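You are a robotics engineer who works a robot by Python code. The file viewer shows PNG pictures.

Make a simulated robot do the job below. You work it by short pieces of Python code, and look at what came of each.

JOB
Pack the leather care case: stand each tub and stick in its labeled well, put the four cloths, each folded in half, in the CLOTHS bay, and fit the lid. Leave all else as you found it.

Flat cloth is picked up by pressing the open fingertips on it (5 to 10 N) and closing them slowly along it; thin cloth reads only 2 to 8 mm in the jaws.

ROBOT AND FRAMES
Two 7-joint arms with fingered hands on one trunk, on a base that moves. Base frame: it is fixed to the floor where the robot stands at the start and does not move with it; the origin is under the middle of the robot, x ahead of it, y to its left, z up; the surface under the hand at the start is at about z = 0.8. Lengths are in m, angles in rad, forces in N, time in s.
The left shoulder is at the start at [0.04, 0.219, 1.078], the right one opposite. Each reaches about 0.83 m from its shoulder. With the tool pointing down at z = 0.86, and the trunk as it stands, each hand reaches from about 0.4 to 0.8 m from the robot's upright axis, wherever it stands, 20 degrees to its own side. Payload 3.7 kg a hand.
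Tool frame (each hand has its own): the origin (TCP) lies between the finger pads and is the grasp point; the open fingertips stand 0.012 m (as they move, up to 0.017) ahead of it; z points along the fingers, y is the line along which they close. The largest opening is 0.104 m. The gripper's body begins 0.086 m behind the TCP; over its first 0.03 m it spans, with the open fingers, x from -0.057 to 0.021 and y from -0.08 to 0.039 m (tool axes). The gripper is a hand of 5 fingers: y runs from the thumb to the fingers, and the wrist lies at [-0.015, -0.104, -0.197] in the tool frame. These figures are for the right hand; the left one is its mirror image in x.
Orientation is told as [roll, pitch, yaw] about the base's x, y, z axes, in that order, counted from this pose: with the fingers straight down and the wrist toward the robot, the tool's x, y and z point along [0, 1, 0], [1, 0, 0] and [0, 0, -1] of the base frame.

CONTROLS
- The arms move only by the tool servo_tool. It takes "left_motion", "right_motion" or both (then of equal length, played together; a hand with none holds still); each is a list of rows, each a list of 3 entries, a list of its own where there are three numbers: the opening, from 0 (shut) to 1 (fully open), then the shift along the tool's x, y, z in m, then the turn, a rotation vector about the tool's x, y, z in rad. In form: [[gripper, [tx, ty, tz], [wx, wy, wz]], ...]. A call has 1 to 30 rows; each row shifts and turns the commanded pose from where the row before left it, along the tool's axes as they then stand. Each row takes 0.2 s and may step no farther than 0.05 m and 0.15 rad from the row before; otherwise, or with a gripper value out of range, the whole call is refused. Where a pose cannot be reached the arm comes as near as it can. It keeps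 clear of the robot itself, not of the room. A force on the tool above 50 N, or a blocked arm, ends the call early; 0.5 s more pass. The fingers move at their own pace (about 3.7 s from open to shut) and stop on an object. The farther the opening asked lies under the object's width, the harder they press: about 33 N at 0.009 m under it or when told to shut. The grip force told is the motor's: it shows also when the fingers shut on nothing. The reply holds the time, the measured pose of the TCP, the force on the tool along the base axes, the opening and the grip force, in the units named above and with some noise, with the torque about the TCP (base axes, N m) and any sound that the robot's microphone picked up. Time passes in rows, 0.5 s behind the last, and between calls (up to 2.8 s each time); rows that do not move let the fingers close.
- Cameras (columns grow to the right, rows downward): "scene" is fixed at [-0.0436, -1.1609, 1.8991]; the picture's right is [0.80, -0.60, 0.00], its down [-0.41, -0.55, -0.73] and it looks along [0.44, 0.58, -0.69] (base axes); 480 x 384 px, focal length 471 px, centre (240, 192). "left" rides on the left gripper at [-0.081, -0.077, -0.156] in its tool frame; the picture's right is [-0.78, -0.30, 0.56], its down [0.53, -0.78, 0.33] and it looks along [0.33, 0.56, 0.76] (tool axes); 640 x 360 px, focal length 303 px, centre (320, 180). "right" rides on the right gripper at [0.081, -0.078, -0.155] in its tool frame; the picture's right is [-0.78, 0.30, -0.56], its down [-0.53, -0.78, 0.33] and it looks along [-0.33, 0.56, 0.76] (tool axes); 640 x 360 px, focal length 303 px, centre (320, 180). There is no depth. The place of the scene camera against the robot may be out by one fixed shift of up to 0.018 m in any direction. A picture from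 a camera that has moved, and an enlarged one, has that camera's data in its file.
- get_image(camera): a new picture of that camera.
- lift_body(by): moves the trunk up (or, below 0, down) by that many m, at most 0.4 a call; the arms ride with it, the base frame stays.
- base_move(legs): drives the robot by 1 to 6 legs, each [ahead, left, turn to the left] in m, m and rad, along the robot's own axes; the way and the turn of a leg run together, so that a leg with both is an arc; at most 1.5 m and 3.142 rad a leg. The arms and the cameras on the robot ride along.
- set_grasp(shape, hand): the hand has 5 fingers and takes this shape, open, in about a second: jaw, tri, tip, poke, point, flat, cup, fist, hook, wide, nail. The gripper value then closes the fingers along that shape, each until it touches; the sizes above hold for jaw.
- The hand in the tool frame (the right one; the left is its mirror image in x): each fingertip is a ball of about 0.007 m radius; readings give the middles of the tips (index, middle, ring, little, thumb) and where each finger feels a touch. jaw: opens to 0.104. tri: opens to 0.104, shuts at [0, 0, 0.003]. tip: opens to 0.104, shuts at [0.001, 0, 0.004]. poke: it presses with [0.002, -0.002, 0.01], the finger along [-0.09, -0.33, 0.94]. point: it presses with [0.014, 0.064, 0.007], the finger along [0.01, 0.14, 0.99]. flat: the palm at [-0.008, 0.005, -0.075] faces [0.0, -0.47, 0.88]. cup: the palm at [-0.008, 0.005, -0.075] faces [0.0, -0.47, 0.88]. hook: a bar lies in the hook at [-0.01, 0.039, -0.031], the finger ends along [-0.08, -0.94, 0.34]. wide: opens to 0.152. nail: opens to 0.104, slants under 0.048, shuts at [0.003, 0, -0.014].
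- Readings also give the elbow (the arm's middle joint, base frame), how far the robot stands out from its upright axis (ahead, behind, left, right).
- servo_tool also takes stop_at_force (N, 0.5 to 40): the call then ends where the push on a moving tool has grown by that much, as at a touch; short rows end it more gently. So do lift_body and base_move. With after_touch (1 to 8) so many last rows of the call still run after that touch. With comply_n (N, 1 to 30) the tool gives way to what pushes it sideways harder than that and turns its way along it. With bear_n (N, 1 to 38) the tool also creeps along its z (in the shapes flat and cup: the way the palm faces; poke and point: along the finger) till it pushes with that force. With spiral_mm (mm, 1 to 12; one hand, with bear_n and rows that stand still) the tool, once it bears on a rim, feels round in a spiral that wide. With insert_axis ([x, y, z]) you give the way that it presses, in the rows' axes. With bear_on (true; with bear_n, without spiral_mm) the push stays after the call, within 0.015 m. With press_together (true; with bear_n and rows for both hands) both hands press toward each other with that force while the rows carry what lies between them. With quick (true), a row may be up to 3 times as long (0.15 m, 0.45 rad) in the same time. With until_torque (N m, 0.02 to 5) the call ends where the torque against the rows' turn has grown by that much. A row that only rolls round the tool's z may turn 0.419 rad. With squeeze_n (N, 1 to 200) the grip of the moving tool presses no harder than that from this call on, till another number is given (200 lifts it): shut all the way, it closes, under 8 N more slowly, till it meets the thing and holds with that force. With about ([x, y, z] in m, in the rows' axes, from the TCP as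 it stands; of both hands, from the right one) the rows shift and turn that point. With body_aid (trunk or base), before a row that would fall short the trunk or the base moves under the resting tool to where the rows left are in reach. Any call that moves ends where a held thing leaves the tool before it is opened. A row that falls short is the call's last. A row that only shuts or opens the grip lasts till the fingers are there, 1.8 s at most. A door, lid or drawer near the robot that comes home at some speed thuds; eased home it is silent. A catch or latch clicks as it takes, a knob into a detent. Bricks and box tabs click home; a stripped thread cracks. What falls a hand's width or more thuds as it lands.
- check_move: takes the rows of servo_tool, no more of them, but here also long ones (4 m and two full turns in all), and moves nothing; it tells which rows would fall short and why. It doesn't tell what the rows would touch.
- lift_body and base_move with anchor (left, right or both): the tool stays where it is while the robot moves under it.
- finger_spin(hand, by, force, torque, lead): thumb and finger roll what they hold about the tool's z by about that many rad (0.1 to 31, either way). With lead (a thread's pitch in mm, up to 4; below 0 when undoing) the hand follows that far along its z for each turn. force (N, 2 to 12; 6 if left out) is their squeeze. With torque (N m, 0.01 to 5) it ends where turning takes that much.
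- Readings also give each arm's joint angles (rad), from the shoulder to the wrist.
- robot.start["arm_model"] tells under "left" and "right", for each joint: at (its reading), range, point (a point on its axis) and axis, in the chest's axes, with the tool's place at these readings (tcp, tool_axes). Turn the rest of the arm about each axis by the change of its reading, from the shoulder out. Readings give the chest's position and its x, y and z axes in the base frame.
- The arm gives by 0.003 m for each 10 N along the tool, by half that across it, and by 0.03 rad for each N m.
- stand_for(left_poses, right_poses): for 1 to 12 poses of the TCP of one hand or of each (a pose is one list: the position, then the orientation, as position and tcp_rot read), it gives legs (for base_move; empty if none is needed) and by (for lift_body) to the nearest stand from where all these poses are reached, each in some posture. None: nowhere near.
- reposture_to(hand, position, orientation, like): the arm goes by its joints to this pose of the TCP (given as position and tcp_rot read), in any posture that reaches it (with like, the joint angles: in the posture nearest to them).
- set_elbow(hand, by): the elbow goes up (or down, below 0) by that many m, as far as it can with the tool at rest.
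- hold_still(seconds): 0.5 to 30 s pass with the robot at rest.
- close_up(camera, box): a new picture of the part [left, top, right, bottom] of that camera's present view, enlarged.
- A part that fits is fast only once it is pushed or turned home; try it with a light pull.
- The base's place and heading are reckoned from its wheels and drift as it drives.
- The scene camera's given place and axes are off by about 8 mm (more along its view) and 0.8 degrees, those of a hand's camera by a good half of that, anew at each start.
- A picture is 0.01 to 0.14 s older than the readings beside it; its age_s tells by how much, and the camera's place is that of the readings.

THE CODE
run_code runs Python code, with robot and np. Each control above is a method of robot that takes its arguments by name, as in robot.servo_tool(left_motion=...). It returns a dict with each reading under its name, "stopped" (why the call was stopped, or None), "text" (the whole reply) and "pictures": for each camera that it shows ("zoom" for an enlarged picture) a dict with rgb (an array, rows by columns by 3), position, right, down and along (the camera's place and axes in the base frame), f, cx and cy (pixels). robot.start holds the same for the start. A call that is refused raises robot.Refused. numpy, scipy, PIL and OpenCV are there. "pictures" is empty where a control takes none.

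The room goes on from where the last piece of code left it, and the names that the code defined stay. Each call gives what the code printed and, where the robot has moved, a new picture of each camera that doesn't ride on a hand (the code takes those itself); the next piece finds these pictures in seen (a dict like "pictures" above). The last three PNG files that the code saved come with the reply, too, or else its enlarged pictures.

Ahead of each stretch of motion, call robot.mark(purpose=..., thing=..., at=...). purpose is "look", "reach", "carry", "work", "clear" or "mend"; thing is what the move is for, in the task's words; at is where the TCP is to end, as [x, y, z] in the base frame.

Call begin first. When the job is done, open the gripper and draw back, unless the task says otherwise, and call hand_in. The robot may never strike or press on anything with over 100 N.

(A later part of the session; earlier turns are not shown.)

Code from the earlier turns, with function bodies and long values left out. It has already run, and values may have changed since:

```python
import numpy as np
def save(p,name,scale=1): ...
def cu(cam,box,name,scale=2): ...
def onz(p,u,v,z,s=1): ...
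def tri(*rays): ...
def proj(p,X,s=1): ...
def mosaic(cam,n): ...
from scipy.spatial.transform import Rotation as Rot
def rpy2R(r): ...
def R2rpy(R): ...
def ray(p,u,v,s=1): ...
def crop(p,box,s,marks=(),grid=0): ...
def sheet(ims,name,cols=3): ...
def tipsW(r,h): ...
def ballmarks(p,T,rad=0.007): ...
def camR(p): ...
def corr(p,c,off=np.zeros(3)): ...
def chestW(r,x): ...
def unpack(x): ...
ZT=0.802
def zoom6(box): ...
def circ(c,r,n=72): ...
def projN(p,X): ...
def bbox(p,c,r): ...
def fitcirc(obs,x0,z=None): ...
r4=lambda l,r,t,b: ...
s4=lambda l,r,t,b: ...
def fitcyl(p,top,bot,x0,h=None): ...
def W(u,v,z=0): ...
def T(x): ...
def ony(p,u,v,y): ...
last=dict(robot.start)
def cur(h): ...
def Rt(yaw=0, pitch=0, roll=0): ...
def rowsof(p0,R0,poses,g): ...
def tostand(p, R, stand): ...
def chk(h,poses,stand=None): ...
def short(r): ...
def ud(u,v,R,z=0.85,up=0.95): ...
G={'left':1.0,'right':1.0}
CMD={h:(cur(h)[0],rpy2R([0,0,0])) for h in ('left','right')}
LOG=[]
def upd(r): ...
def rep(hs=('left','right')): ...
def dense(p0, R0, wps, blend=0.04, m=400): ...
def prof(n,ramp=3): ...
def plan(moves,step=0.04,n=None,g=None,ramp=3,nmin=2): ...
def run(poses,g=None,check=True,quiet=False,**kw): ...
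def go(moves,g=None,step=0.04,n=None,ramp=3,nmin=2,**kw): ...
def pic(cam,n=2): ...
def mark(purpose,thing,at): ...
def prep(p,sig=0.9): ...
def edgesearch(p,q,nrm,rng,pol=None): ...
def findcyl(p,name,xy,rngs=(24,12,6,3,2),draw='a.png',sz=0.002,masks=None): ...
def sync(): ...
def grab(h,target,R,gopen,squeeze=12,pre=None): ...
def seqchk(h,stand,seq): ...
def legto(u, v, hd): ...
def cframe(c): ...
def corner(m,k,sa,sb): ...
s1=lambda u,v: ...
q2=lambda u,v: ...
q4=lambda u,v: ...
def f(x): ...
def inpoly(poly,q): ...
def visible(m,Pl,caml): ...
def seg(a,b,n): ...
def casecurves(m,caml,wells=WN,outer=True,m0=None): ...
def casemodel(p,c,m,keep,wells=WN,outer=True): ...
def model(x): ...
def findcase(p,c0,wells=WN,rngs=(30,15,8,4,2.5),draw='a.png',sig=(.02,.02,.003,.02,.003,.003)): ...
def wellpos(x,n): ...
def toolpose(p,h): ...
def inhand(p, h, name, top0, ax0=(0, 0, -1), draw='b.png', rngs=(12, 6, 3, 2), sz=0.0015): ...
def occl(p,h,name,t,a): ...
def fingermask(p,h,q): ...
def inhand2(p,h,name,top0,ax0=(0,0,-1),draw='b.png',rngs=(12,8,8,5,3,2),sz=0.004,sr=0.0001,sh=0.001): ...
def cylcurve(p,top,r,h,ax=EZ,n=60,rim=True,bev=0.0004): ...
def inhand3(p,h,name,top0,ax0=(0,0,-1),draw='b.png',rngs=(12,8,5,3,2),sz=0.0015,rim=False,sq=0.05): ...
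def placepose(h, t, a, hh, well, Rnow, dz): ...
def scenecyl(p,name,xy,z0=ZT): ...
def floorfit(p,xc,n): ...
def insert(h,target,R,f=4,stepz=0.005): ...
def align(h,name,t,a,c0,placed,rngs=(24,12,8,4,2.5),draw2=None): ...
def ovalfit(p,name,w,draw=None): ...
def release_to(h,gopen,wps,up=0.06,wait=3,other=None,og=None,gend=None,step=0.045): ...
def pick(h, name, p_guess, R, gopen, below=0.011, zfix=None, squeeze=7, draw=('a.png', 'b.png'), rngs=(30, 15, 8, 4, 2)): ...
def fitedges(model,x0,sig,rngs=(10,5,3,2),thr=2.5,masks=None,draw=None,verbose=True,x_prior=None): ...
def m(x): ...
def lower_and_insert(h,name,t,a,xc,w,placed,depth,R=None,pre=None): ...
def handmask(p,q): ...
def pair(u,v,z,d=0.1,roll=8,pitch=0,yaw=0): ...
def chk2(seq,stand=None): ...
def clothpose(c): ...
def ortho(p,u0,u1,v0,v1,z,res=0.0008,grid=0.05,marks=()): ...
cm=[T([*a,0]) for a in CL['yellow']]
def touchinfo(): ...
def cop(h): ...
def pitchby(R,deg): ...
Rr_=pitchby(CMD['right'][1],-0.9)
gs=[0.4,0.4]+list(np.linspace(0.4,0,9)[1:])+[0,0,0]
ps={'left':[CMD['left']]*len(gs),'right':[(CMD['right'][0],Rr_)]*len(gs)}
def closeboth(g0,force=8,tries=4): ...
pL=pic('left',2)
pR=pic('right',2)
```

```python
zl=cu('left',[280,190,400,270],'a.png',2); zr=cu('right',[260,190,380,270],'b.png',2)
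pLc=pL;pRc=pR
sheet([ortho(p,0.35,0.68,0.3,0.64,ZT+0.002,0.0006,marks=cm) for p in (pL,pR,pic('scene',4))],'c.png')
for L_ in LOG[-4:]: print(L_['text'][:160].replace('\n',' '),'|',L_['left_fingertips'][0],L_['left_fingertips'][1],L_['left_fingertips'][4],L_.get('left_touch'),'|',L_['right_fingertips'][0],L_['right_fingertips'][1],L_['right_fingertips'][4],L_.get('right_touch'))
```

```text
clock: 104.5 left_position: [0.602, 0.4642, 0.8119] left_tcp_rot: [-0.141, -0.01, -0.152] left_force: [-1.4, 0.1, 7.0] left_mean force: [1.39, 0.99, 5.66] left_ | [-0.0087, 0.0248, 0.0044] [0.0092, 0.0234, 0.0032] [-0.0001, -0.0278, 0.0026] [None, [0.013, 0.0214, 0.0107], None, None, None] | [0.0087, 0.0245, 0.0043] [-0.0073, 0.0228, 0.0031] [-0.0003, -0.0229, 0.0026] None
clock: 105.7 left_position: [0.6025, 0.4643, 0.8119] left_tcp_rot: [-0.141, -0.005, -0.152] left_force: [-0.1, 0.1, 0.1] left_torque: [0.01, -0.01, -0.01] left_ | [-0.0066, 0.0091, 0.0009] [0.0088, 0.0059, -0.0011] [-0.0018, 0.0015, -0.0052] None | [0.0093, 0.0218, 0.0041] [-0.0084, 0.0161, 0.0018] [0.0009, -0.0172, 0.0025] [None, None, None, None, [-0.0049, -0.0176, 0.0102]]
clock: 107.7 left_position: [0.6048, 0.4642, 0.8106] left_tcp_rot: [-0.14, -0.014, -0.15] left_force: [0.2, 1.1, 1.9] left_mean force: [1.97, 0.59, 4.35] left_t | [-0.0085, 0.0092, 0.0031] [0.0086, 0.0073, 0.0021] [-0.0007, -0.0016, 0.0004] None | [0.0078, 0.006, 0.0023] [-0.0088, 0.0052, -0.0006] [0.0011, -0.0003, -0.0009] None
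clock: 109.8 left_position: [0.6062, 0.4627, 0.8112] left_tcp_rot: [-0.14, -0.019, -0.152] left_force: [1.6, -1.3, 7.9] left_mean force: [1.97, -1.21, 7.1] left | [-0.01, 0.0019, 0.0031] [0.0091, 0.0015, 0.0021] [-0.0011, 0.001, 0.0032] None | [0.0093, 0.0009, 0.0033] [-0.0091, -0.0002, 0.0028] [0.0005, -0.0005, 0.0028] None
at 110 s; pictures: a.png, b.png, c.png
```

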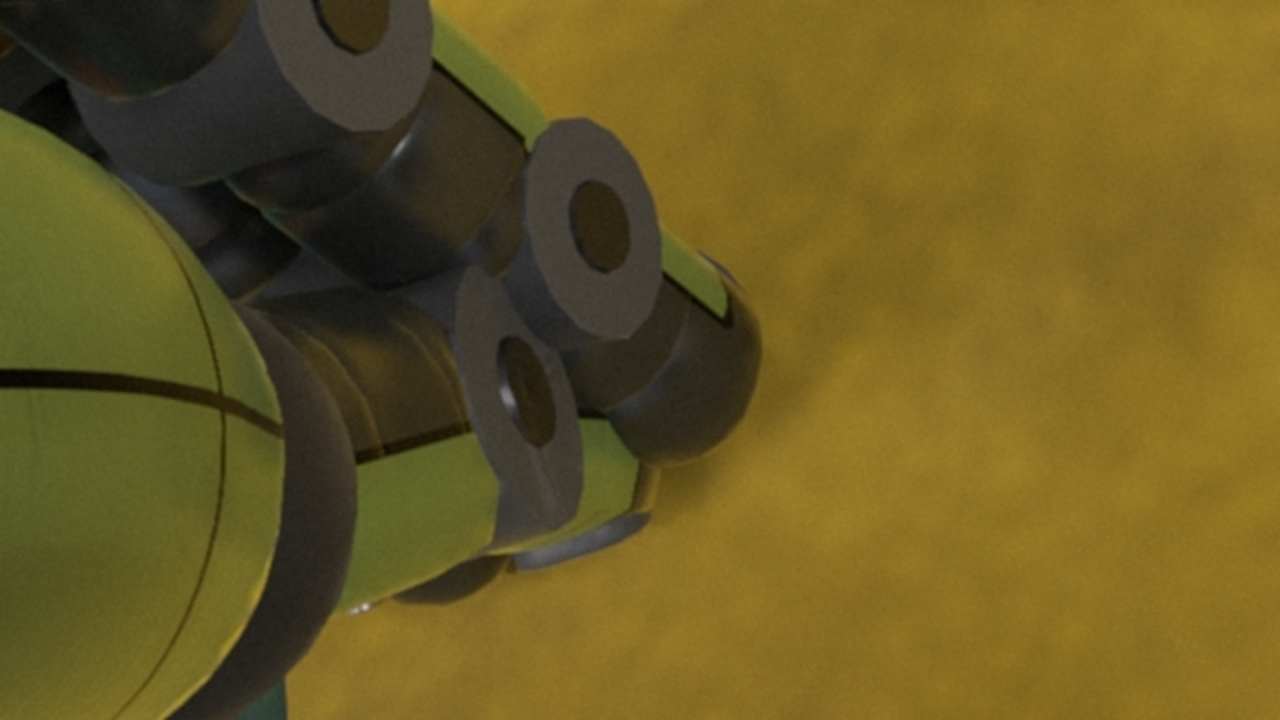

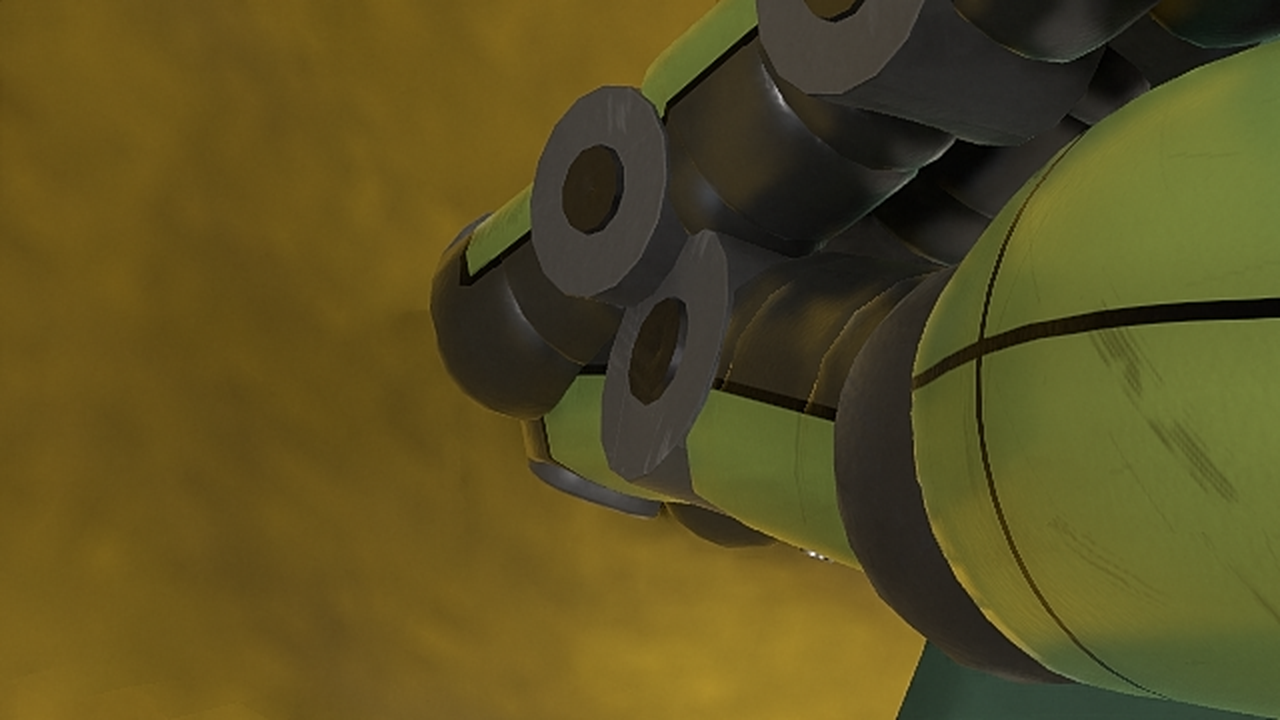

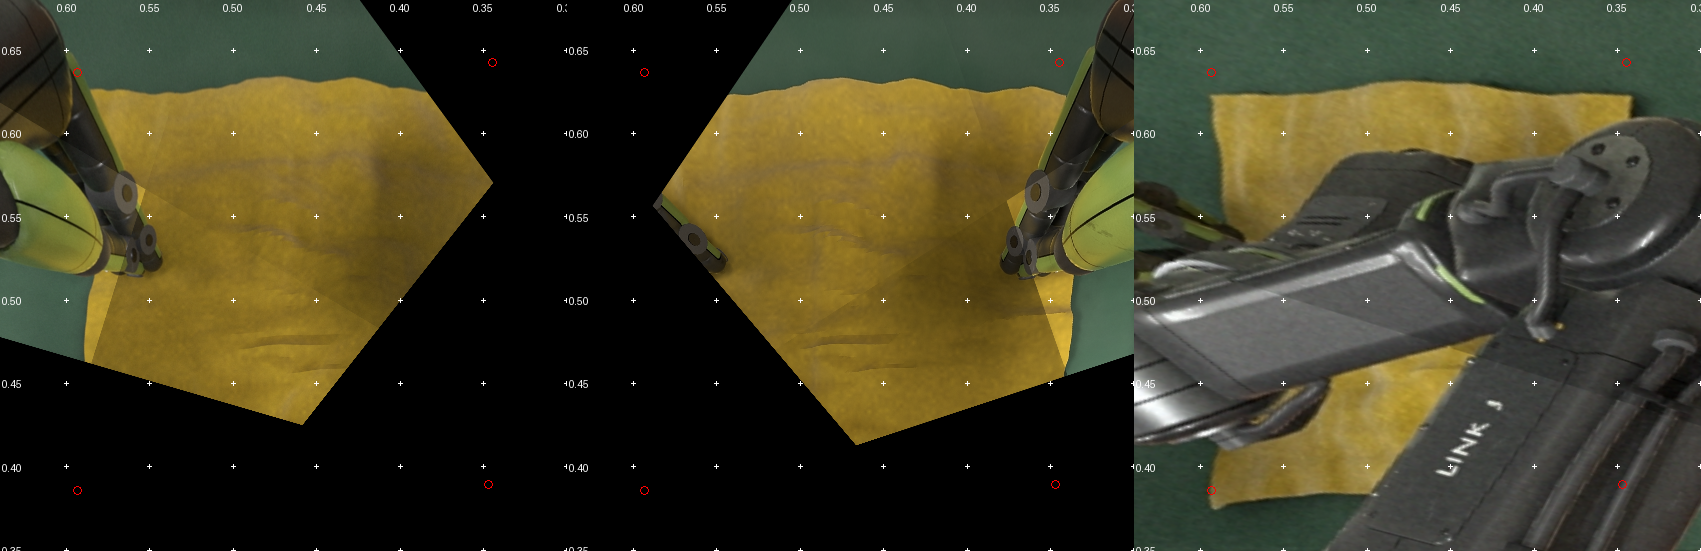

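```python
sync(); mark('carry','yellow cloth',W(0.517,0.462,0.84))
r=go({h:[(CMD[h][0]+[0,0,0.025],CMD[h][1])] for h in ('left','right')},step=0.01,ramp=2)
touchinfo()
pL=pic('left',2); pR=pic('right',2); save(pL,'a.png'); save(pR,'b.png')
```

```text
left T [0.5175 0.5594 0.8319] err [-1.   0.4 -4.3] [0.001 0.007 0.002] F [0.2, -0.1, 0.0] w 0.0 ff 7.4 elb [0.272  0.8579 1.033 ] q [1.037, 1.302, -1.243, 2.47, 0.749, -1.216, 1.332]
right T [0.5173 0.3643 0.8334] err [-0.9 -0.2 -4.2] [-0.     0.005 -0.002] F [-0.1, 0.4, -0.3] w 0.0 ff 7.9 elb [0.4734 0.0322 1.0149] q [1.361, 0.335, -1.59, 2.211, -2.468, 1.665, -1.299]
t 111.1 stopped None base [0.1935, 0.3106, -0.18] chest z 1.0786
left tips [-0.0085, 0.0036, 0.0037] [0.0089, 0.0021, 0.003] [0.0, -0.0044, 0.0032] touch None meanF None
right tips [0.01, 0.0045, 0.0038] [-0.0091, 0.0027, 0.0026] [0.0005, -0.0032, 0.0024] touch None meanF None
at 111 s; pictures: scene, a.png, b.png
```

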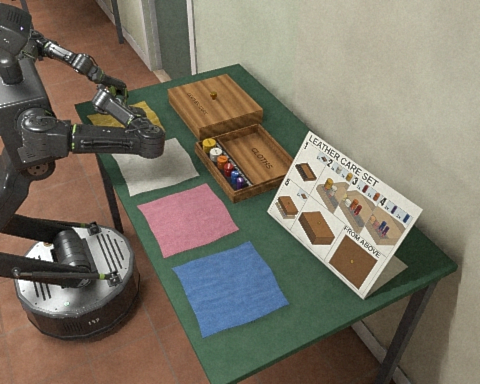

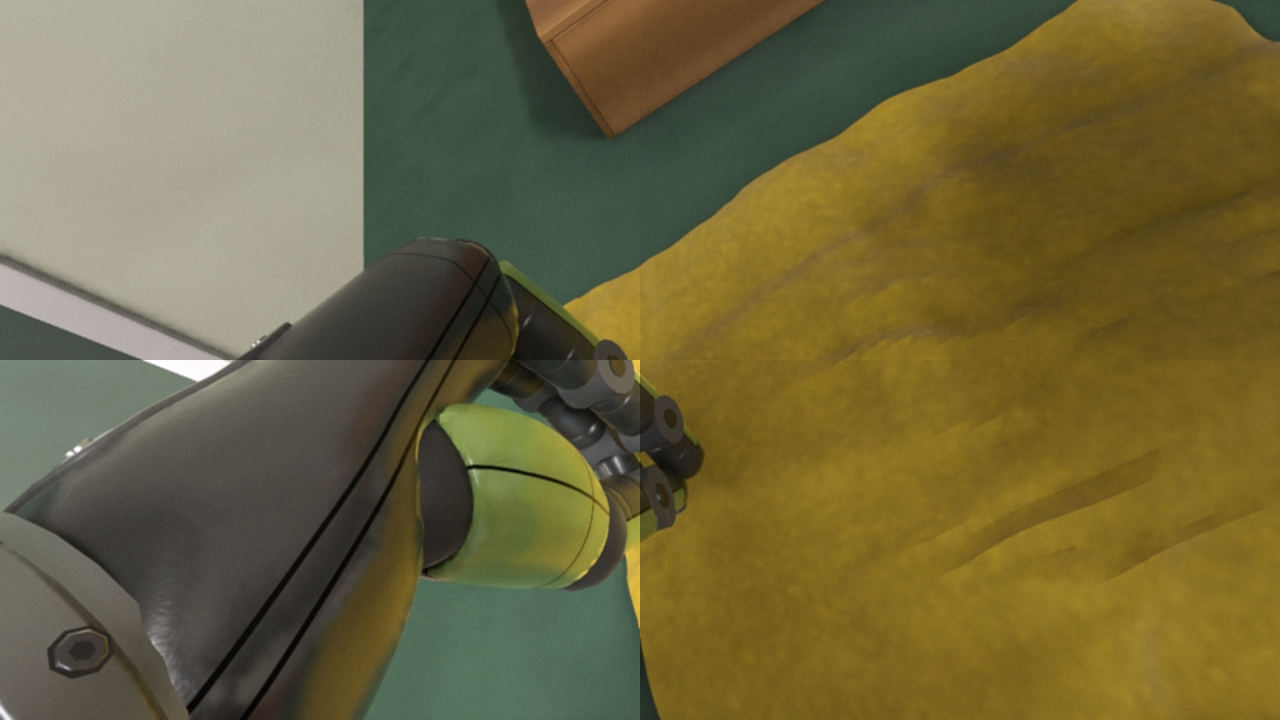

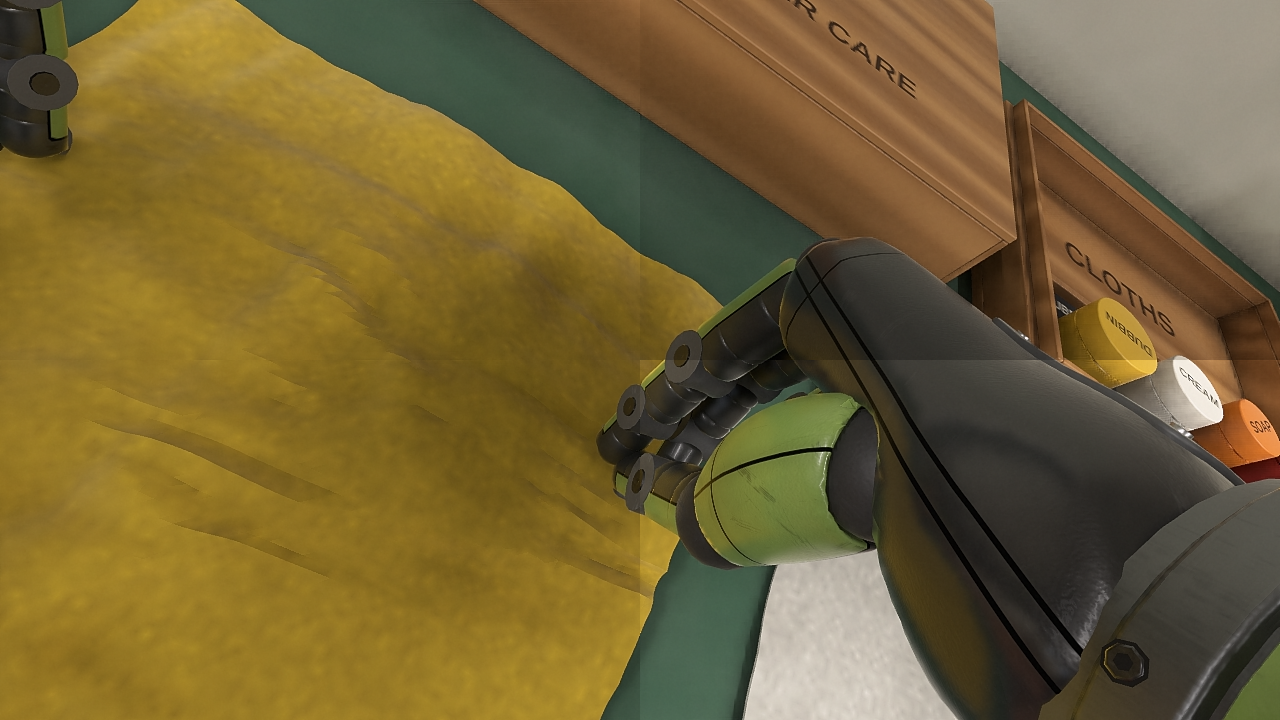

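```python
sheet([ortho(p,0.35,0.68,0.3,0.64,ZT+0.002,0.0006,marks=cm) for p in (pLc,pRc,pL,pR)],'a.png',2)
z=cu('scene',[70,80,180,168],'c.png',2.5)
```

```text
at 111 s; pictures: a.png, c.png
```

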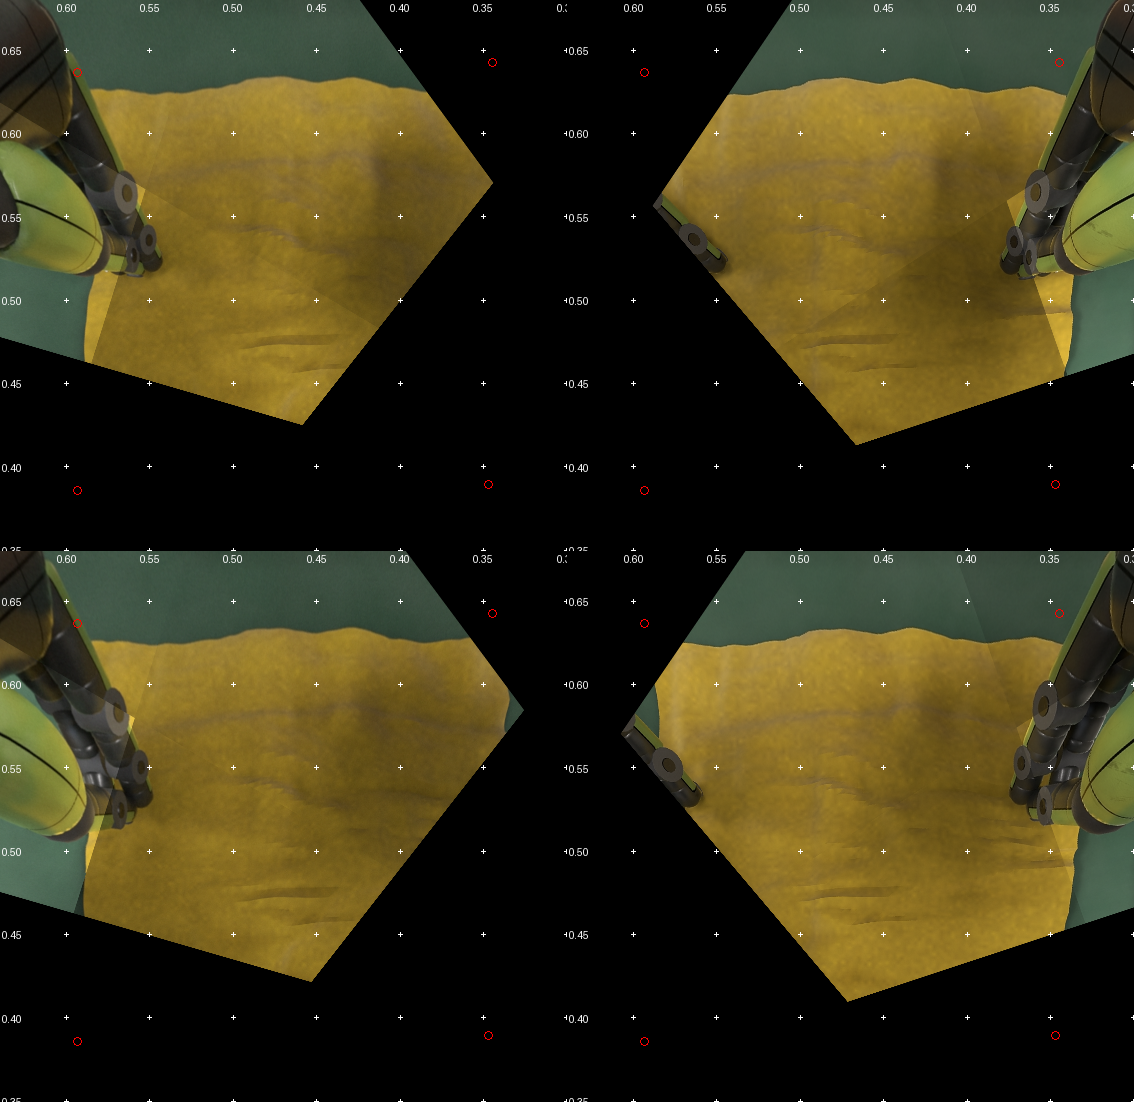

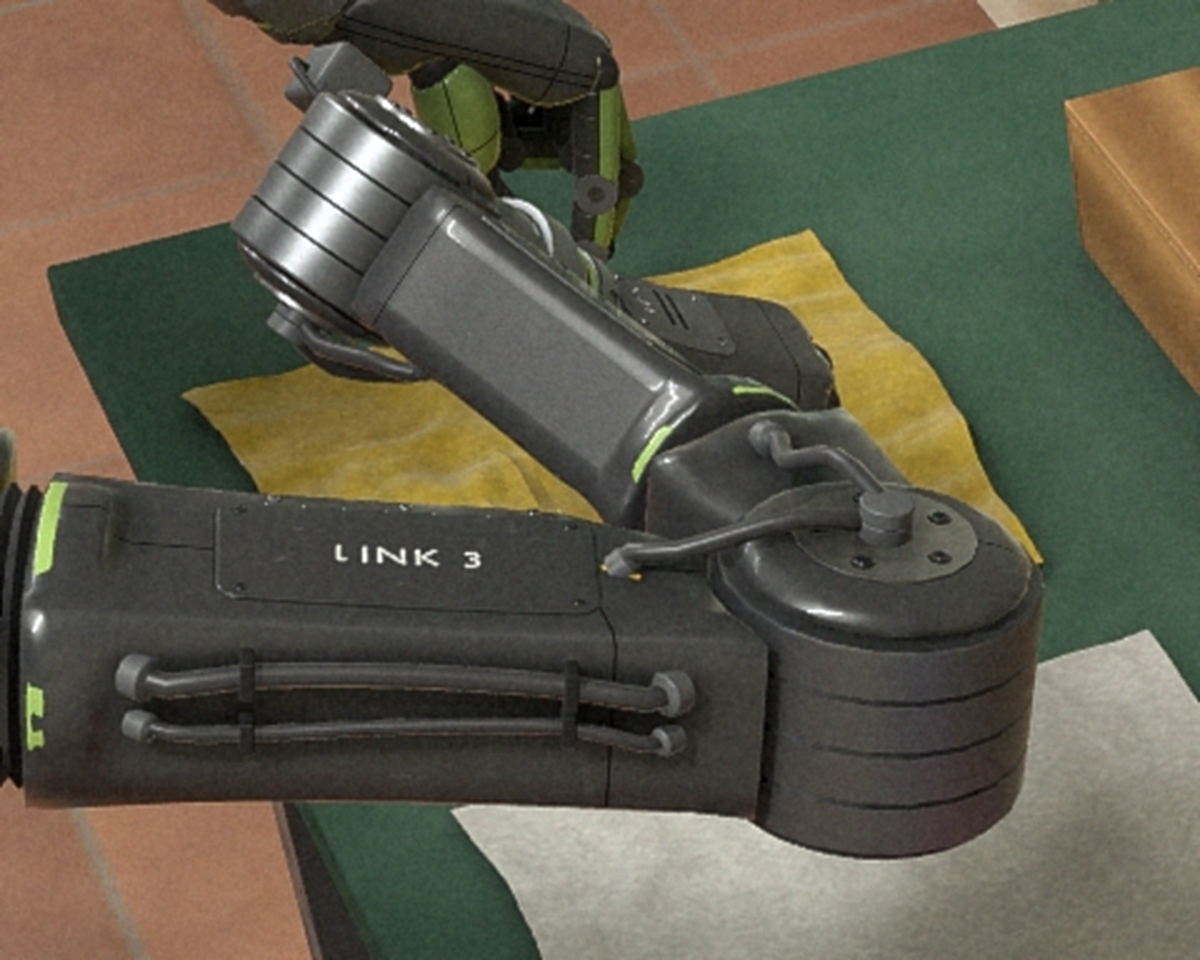

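```python
mark('mend','yellow cloth',W(0.503,0.462,0.815))
for h in ('left','right'): upd(robot.set_grasp(shape='jaw',hand=h)); G[h]=1.0
def pair2(u,v,z,d=0.103,roll=3,pitch=0,yaw=0,trim=(0.0,1.2)):
    return {'left':pair(u,v,z,d,roll,pitch+trim[0],yaw)['left'],'right':pair(u,v,z,d,roll,pitch+trim[1],yaw)['right']}
sync(); tg=pair2(0.5045,0.462,0.819,yaw=0.5)
r=go({h:[tg[h]] for h in tg},g={'left':0.95,'right':0.95},step=0.012,nmin=3,ramp=2)
sync(); r=run({h:[CMD[h]]*7 for h in tg},bear_n=7)
for h in ('left','right'): print(h,cop(h),last[h+'_tcp_rot'])
touchinfo()
pL=pic('left',2); pR=pic('right',2); save(pL,'a.png'); save(pR,'b.png')
```

```text
left T [0.5033 0.5652 0.819 ] err [-0.2  0.3 -0. ] [ 0.004  0.001 -0.002] F [0.2, 0.0, -0.3] w 0.0969 ff 0.0 elb [0.2776 0.8547 1.027 ] q [1.021, 1.278, -1.276, 2.506, 0.684, -1.316, 1.325]
right T [0.5054 0.3587 0.8191] err [-0.  -0.3  0.1] [ 0.002 -0.     0.002] F [-0.2, 0.2, 0.1] w 0.0938 ff 0.0 elb [0.4814 0.0497 1.029 ] q [1.415, 0.276, -1.686, 2.203, -2.431, 1.714, -1.237]
t 114.4 stopped None base [0.1936, 0.3105, -0.18] chest z 1.0784
left T [0.5038 0.5645 0.8107] err [0. 0. 0.] [0. 0. 0.] F [0.0, -0.4, 6.2] w 0.0986 ff 0.1 elb [0.2775 0.855  1.0231] q [0.99, 1.274, -1.29, 2.499, 0.63, -1.297, 1.339]
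right T [0.5052 0.3595 0.8117] err [0. 0. 0.] [0. 0. 0.] F [-1.5, -1.4, 5.7] w 0.0904 ff 0.0 elb [0.4802 0.0506 1.025 ] q [1.403, 0.272, -1.702, 2.192, -2.454, 1.702, -1.234]
t 116.3 stopped None base [0.1936, 0.3105, -0.18] chest z 1.0787
left (array([25.5, 13.2]), array([ 0. , -0.4,  6.2]), array([ 0.05, -0.17,  0.07])) [-0.049, -0.01, -0.162]
right (array([ 31.4, -11.7]), array([-1.5, -1.4,  5.7]), array([-0.11, -0.15, -0.03])) [0.056, -0.023, -0.161]
left tips [-0.0055, 0.0564, 0.0035] [0.0116, 0.0572, 0.0039] [-0.0003, -0.057, 0.0017] touch None meanF [0.08, 0.0, 3.53]
right tips [0.0064, 0.0557, 0.0029] [-0.011, 0.0569, 0.0039] [0.0001, -0.0571, 0.0015] touch None meanF [0.08, -0.52, 4.24]
at 117 s; pictures: scene, a.png, b.png
```

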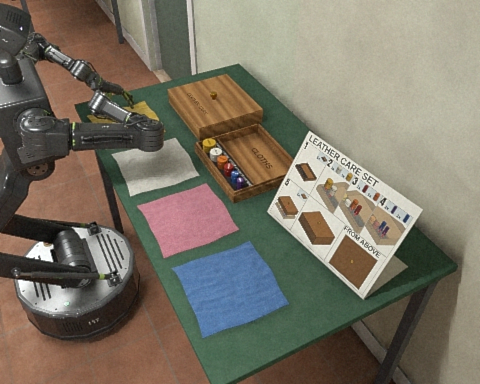

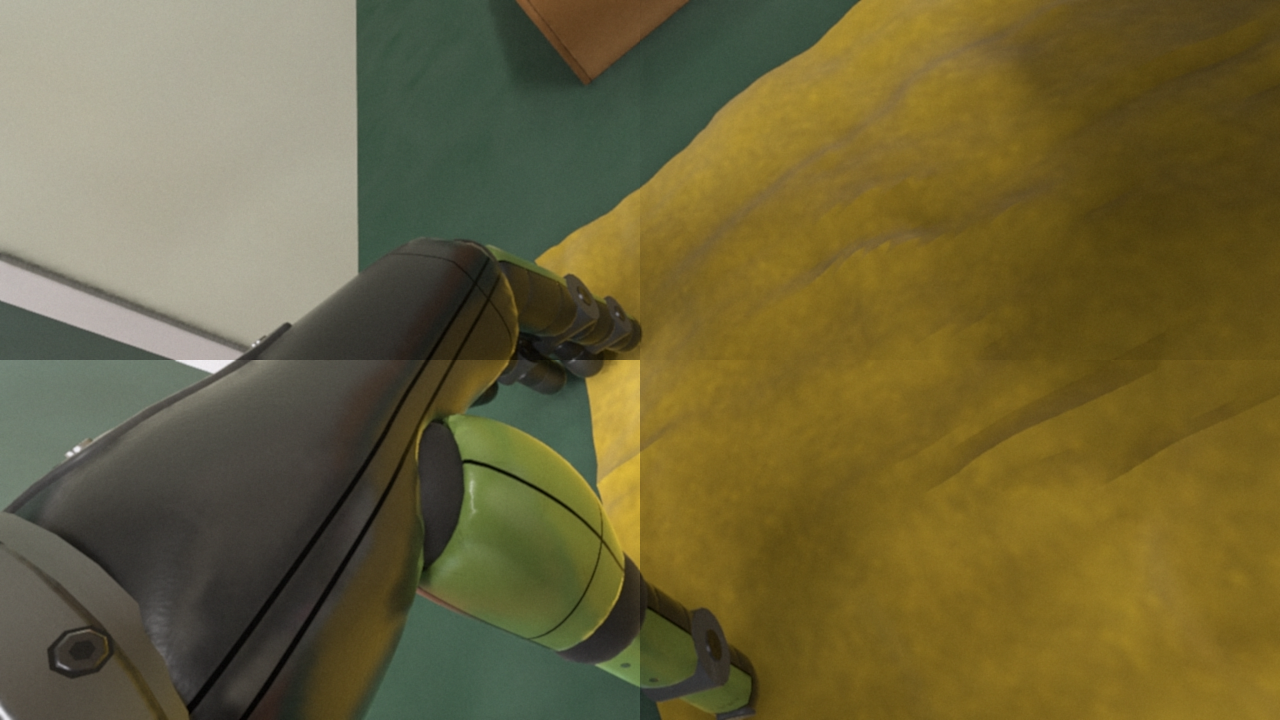

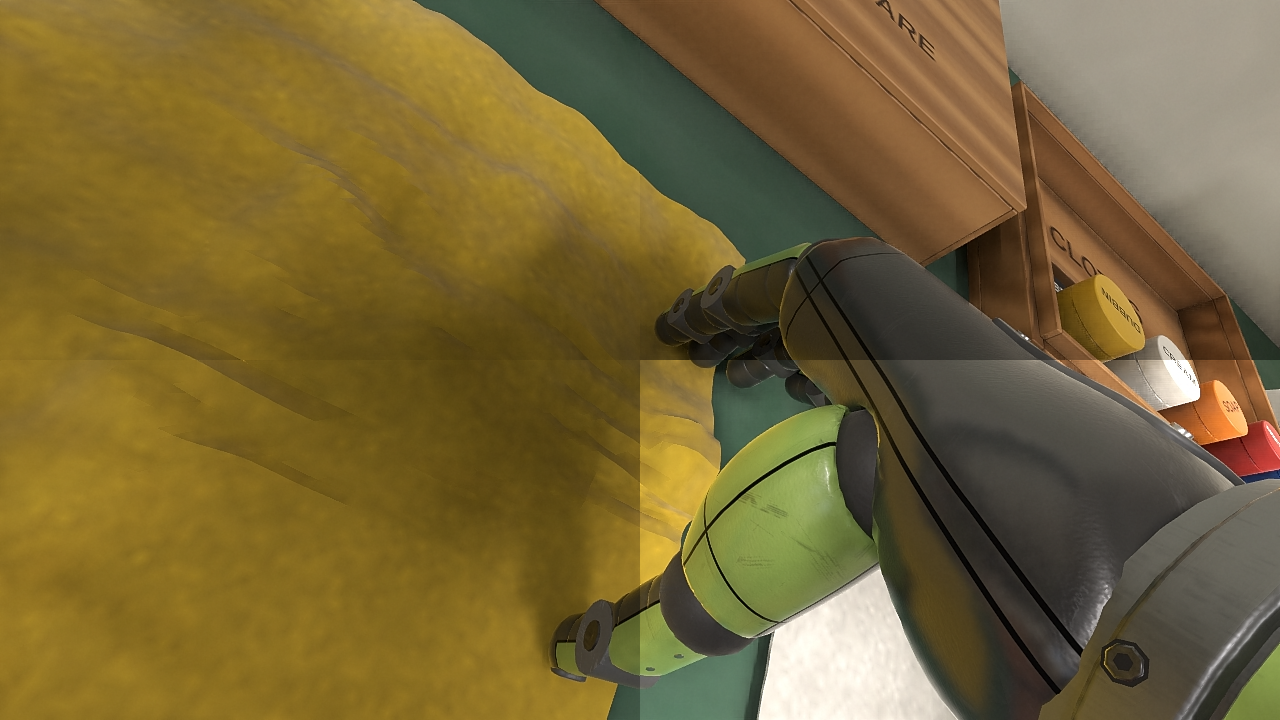

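```python
def closestage(g0,g1,dg=0.035,force=7,sq=7,dp=(0,0),hold=0,hs=('left','right')):
    sync(); n=max(1,int(round((g0-g1)/dg))); gs=list(np.linspace(g0,g1,n+1)[1:])+[g1]*hold
    ps={h:[(CMD[h][0],pitchby(CMD[h][1],dp[i]))]*len(gs) for i,h in enumerate(('left','right')) if h in hs}
    r=run(ps,{h:gs for h in ps},bear_n=force,squeeze_n=sq,check=False)
    for h in hs: print(h,cop(h),last[h+'_tcp_rot'])
    touchinfo(); return r
def look2():
    global pL,pR
    pL=pic('left',2); pR=pic('right',2); save(pL,'a.png'); save(pR,'b.png')
mark('work','yellow cloth',W(0.504,0.462,0.812))
r=closestage(0.93,0.6,dp=(0.3,0.3)); look2()
```

```text
left T [0.5023 0.5646 0.8113] err [0. 0. 0.] [0. 0. 0.] F [-1.4, 1.4, 7.4] w 0.0942 ff 7.3 elb [0.2766 0.8544 1.023 ] q [0.991, 1.274, -1.286, 2.499, 0.637, -1.295, 1.337]
right T [0.502  0.3602 0.813 ] err [0. 0. 0.] [0. 0. 0.] F [-4.0, 1.0, 7.1] w 0.0881 ff 6.8 elb [0.4812 0.0517 1.025 ] q [1.403, 0.269, -1.7, 2.197, -2.445, 1.707, -1.23]
t 119.8 stopped None base [0.1935, 0.3105, -0.18] chest z 1.0786
left (array([-14.3,  -1.6]), array([-1.4,  1.4,  7.4]), array([ 0.02,  0.12, -0.02])) [-0.052, -0.009, -0.162]
right (array([-49.3,  -4.2]), array([-4. ,  1. ,  7.1]), array([ 0.04,  0.39, -0.02])) [0.056, -0.019, -0.159]
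left tips [-0.0056, 0.0507, 0.0067] [0.0109, 0.0566, 0.0036] [0.0, -0.0503, 0.0039] touch None meanF [-1.23, 1.14, 7.46]
right tips [0.0063, 0.0461, 0.0063] [-0.0112, 0.0527, 0.0047] [0.0007, -0.0485, 0.0022] touch None meanF [-3.55, 1.16, 7.11]
at 120 s; pictures: scene, a.png, b.png
```

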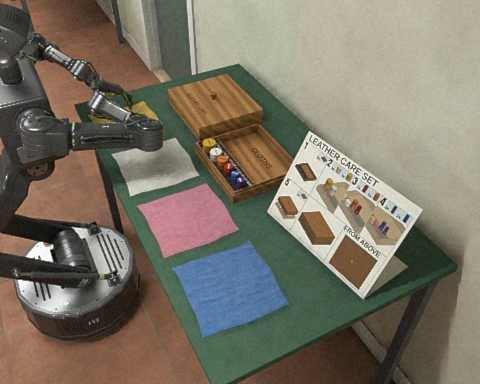

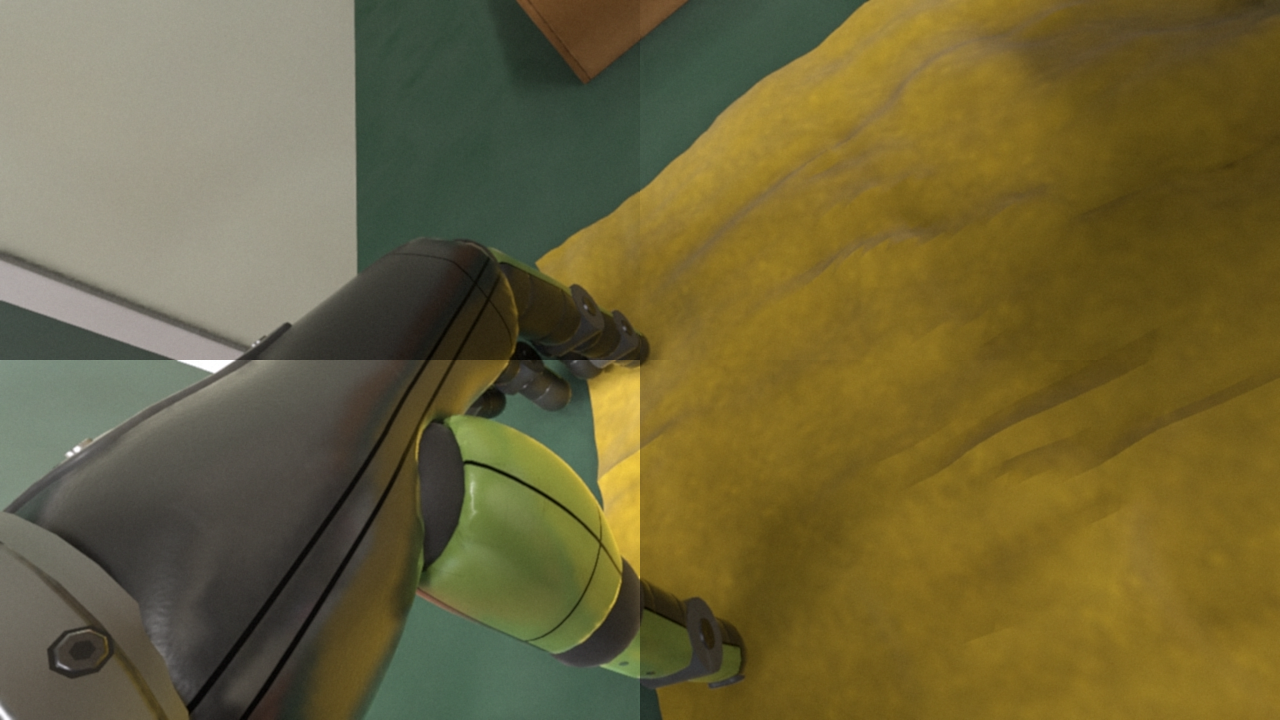

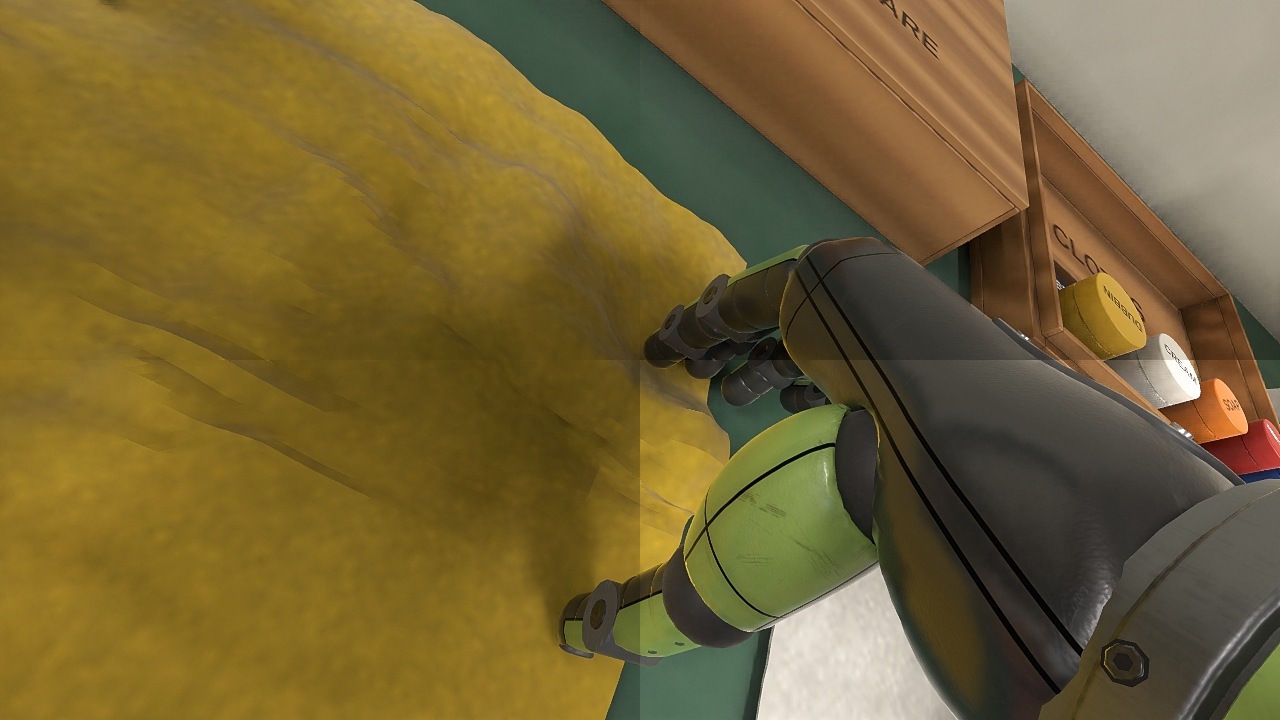

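```python
r=closestage(0.6,0.56,force=6,sq=15,hold=5); look2()
```

```text
left T [0.5046 0.565  0.8112] err [0. 0. 0.] [0. 0. 0.] F [2.1, -0.3, 3.2] w 0.0411 ff 2.3 elb [0.2765 0.8555 1.024 ] q [0.99, 1.278, -1.286, 2.501, 0.632, -1.293, 1.339]
right T [0.5083 0.3597 0.8122] err [0. 0. 0.] [0. 0. 0.] F [4.1, 0.1, 6.8] w 0.0418 ff 1.6 elb [0.4812 0.0517 1.025 ] q [1.405, 0.271, -1.709, 2.196, -2.466, 1.709, -1.227]
t 121.5 stopped None base [0.1938, 0.3105, -0.18] chest z 1.0785
left (array([38.5, 13.9]), array([ 2.1, -0.3,  3.2]), array([ 0.02, -0.15,  0.  ])) [-0.052, -0.012, -0.162]
right (array([ 10.8, -11.7]), array([4.1, 0.1, 6.8]), array([-0.09, -0.1 , -0.03])) [0.054, -0.037, -0.162]
left tips [-0.0059, 0.0255, 0.0033] [0.0109, 0.0338, 0.0037] [-0.0005, -0.02, 0.0024] touch None meanF [-1.0, 0.42, 5.73]
right tips [0.0065, 0.027, 0.003] [-0.0111, 0.0327, 0.0025] [0.0003, -0.0189, 0.0009] touch None meanF [-0.74, 0.55, 5.58]
at 121 s; pictures: scene, a.png, b.png
```

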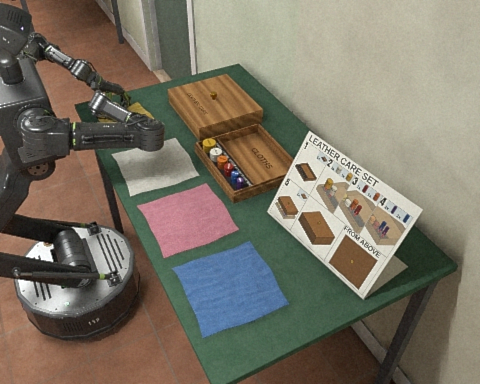

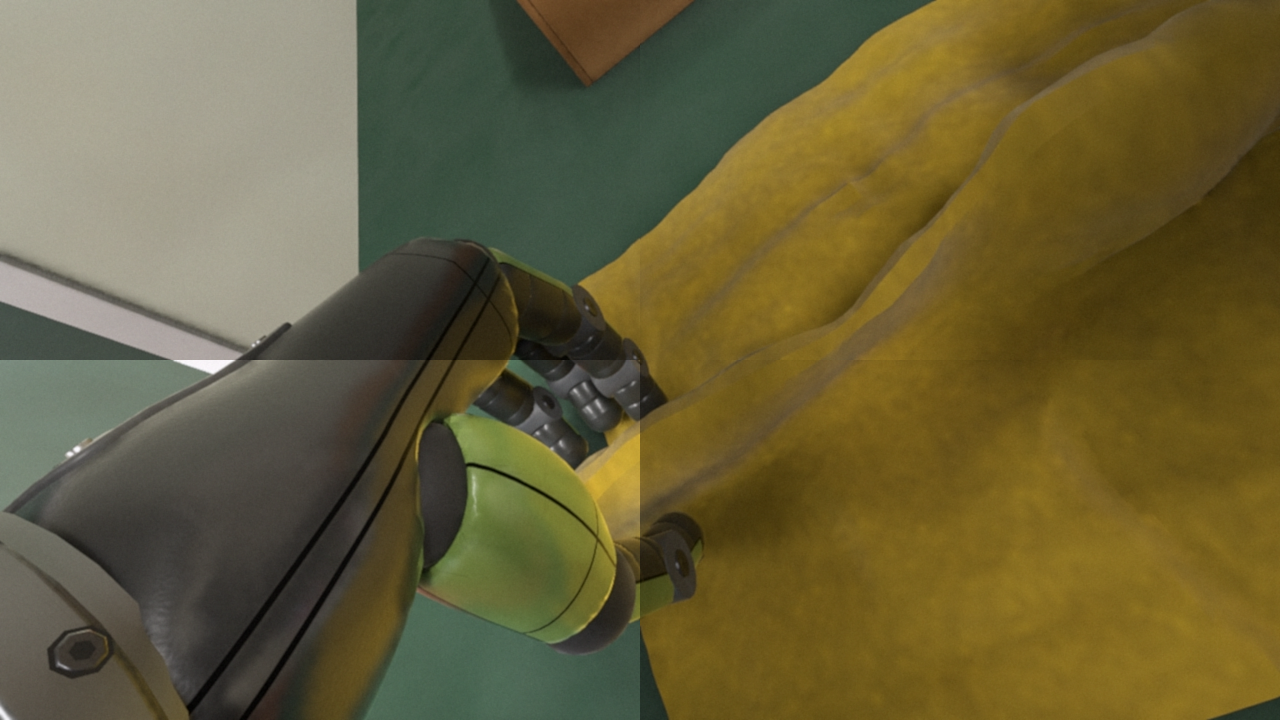

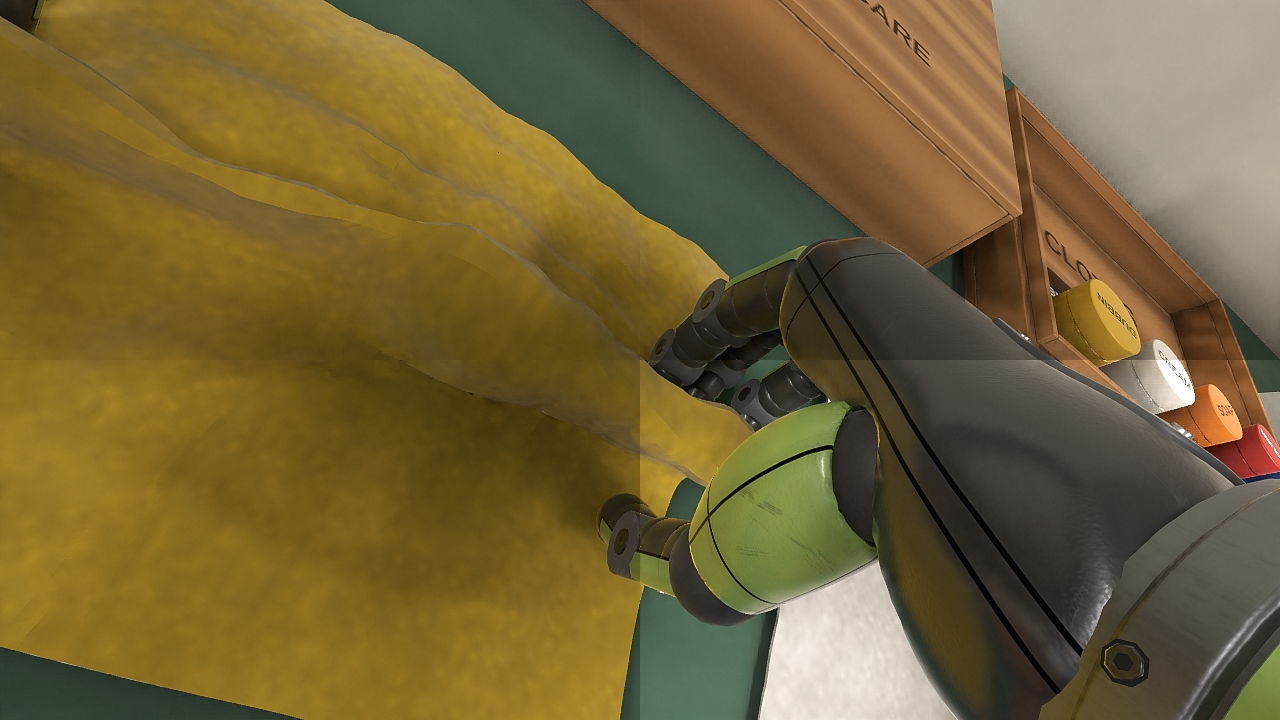

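```python
pLa,pRa=pL,pR
r=closestage(0.39,0.0,dg=0.05,force=5,sq=15,hold=3); look2()
sheet([ortho(p,0.35,0.68,0.3,0.64,ZT+0.002,0.0006,marks=cm) for p in (pLa,pRa,pL,pR)],'c.png',2)
```

```text
left T [0.5047 0.5652 0.8107] err [0. 0. 0.] [0. 0. 0.] F [2.5, 0.2, 5.8] w 0.0122 ff 15.5 elb [0.2765 0.8555 1.0231] q [0.988, 1.278, -1.286, 2.499, 0.628, -1.292, 1.339]
right T [0.5067 0.3604 0.8119] err [0. 0. 0.] [0. 0. 0.] F [2.4, 1.2, 4.7] w 0.0139 ff 15.0 elb [0.4812 0.0526 1.025 ] q [1.405, 0.269, -1.709, 2.196, -2.464, 1.707, -1.225]
t 124.8 stopped None base [0.1935, 0.3106, -0.18] chest z 1.0787
left (array([7.4, 2.7]), array([2.5, 0.2, 5.8]), array([ 0.01, -0.07, -0.03])) [-0.052, -0.012, -0.162]
right (array([ 13.7, -21.8]), array([2.4, 1.2, 4.7]), array([-0.1 , -0.07, -0.03])) [0.054, -0.035, -0.161]
left tips [-0.0068, 0.0126, 0.0028] [0.0109, 0.0152, 0.0028] [-0.0008, -0.0025, -0.0003] touch None meanF [2.6, -0.59, 4.82]
right tips [0.0064, 0.0121, 0.0032] [-0.011, 0.016, 0.0034] [0.0006, -0.0007, -0.0009] touch None meanF [2.53, 0.19, 4.87]
at 125 s; pictures: scene, a.png, b.png, c.png
```

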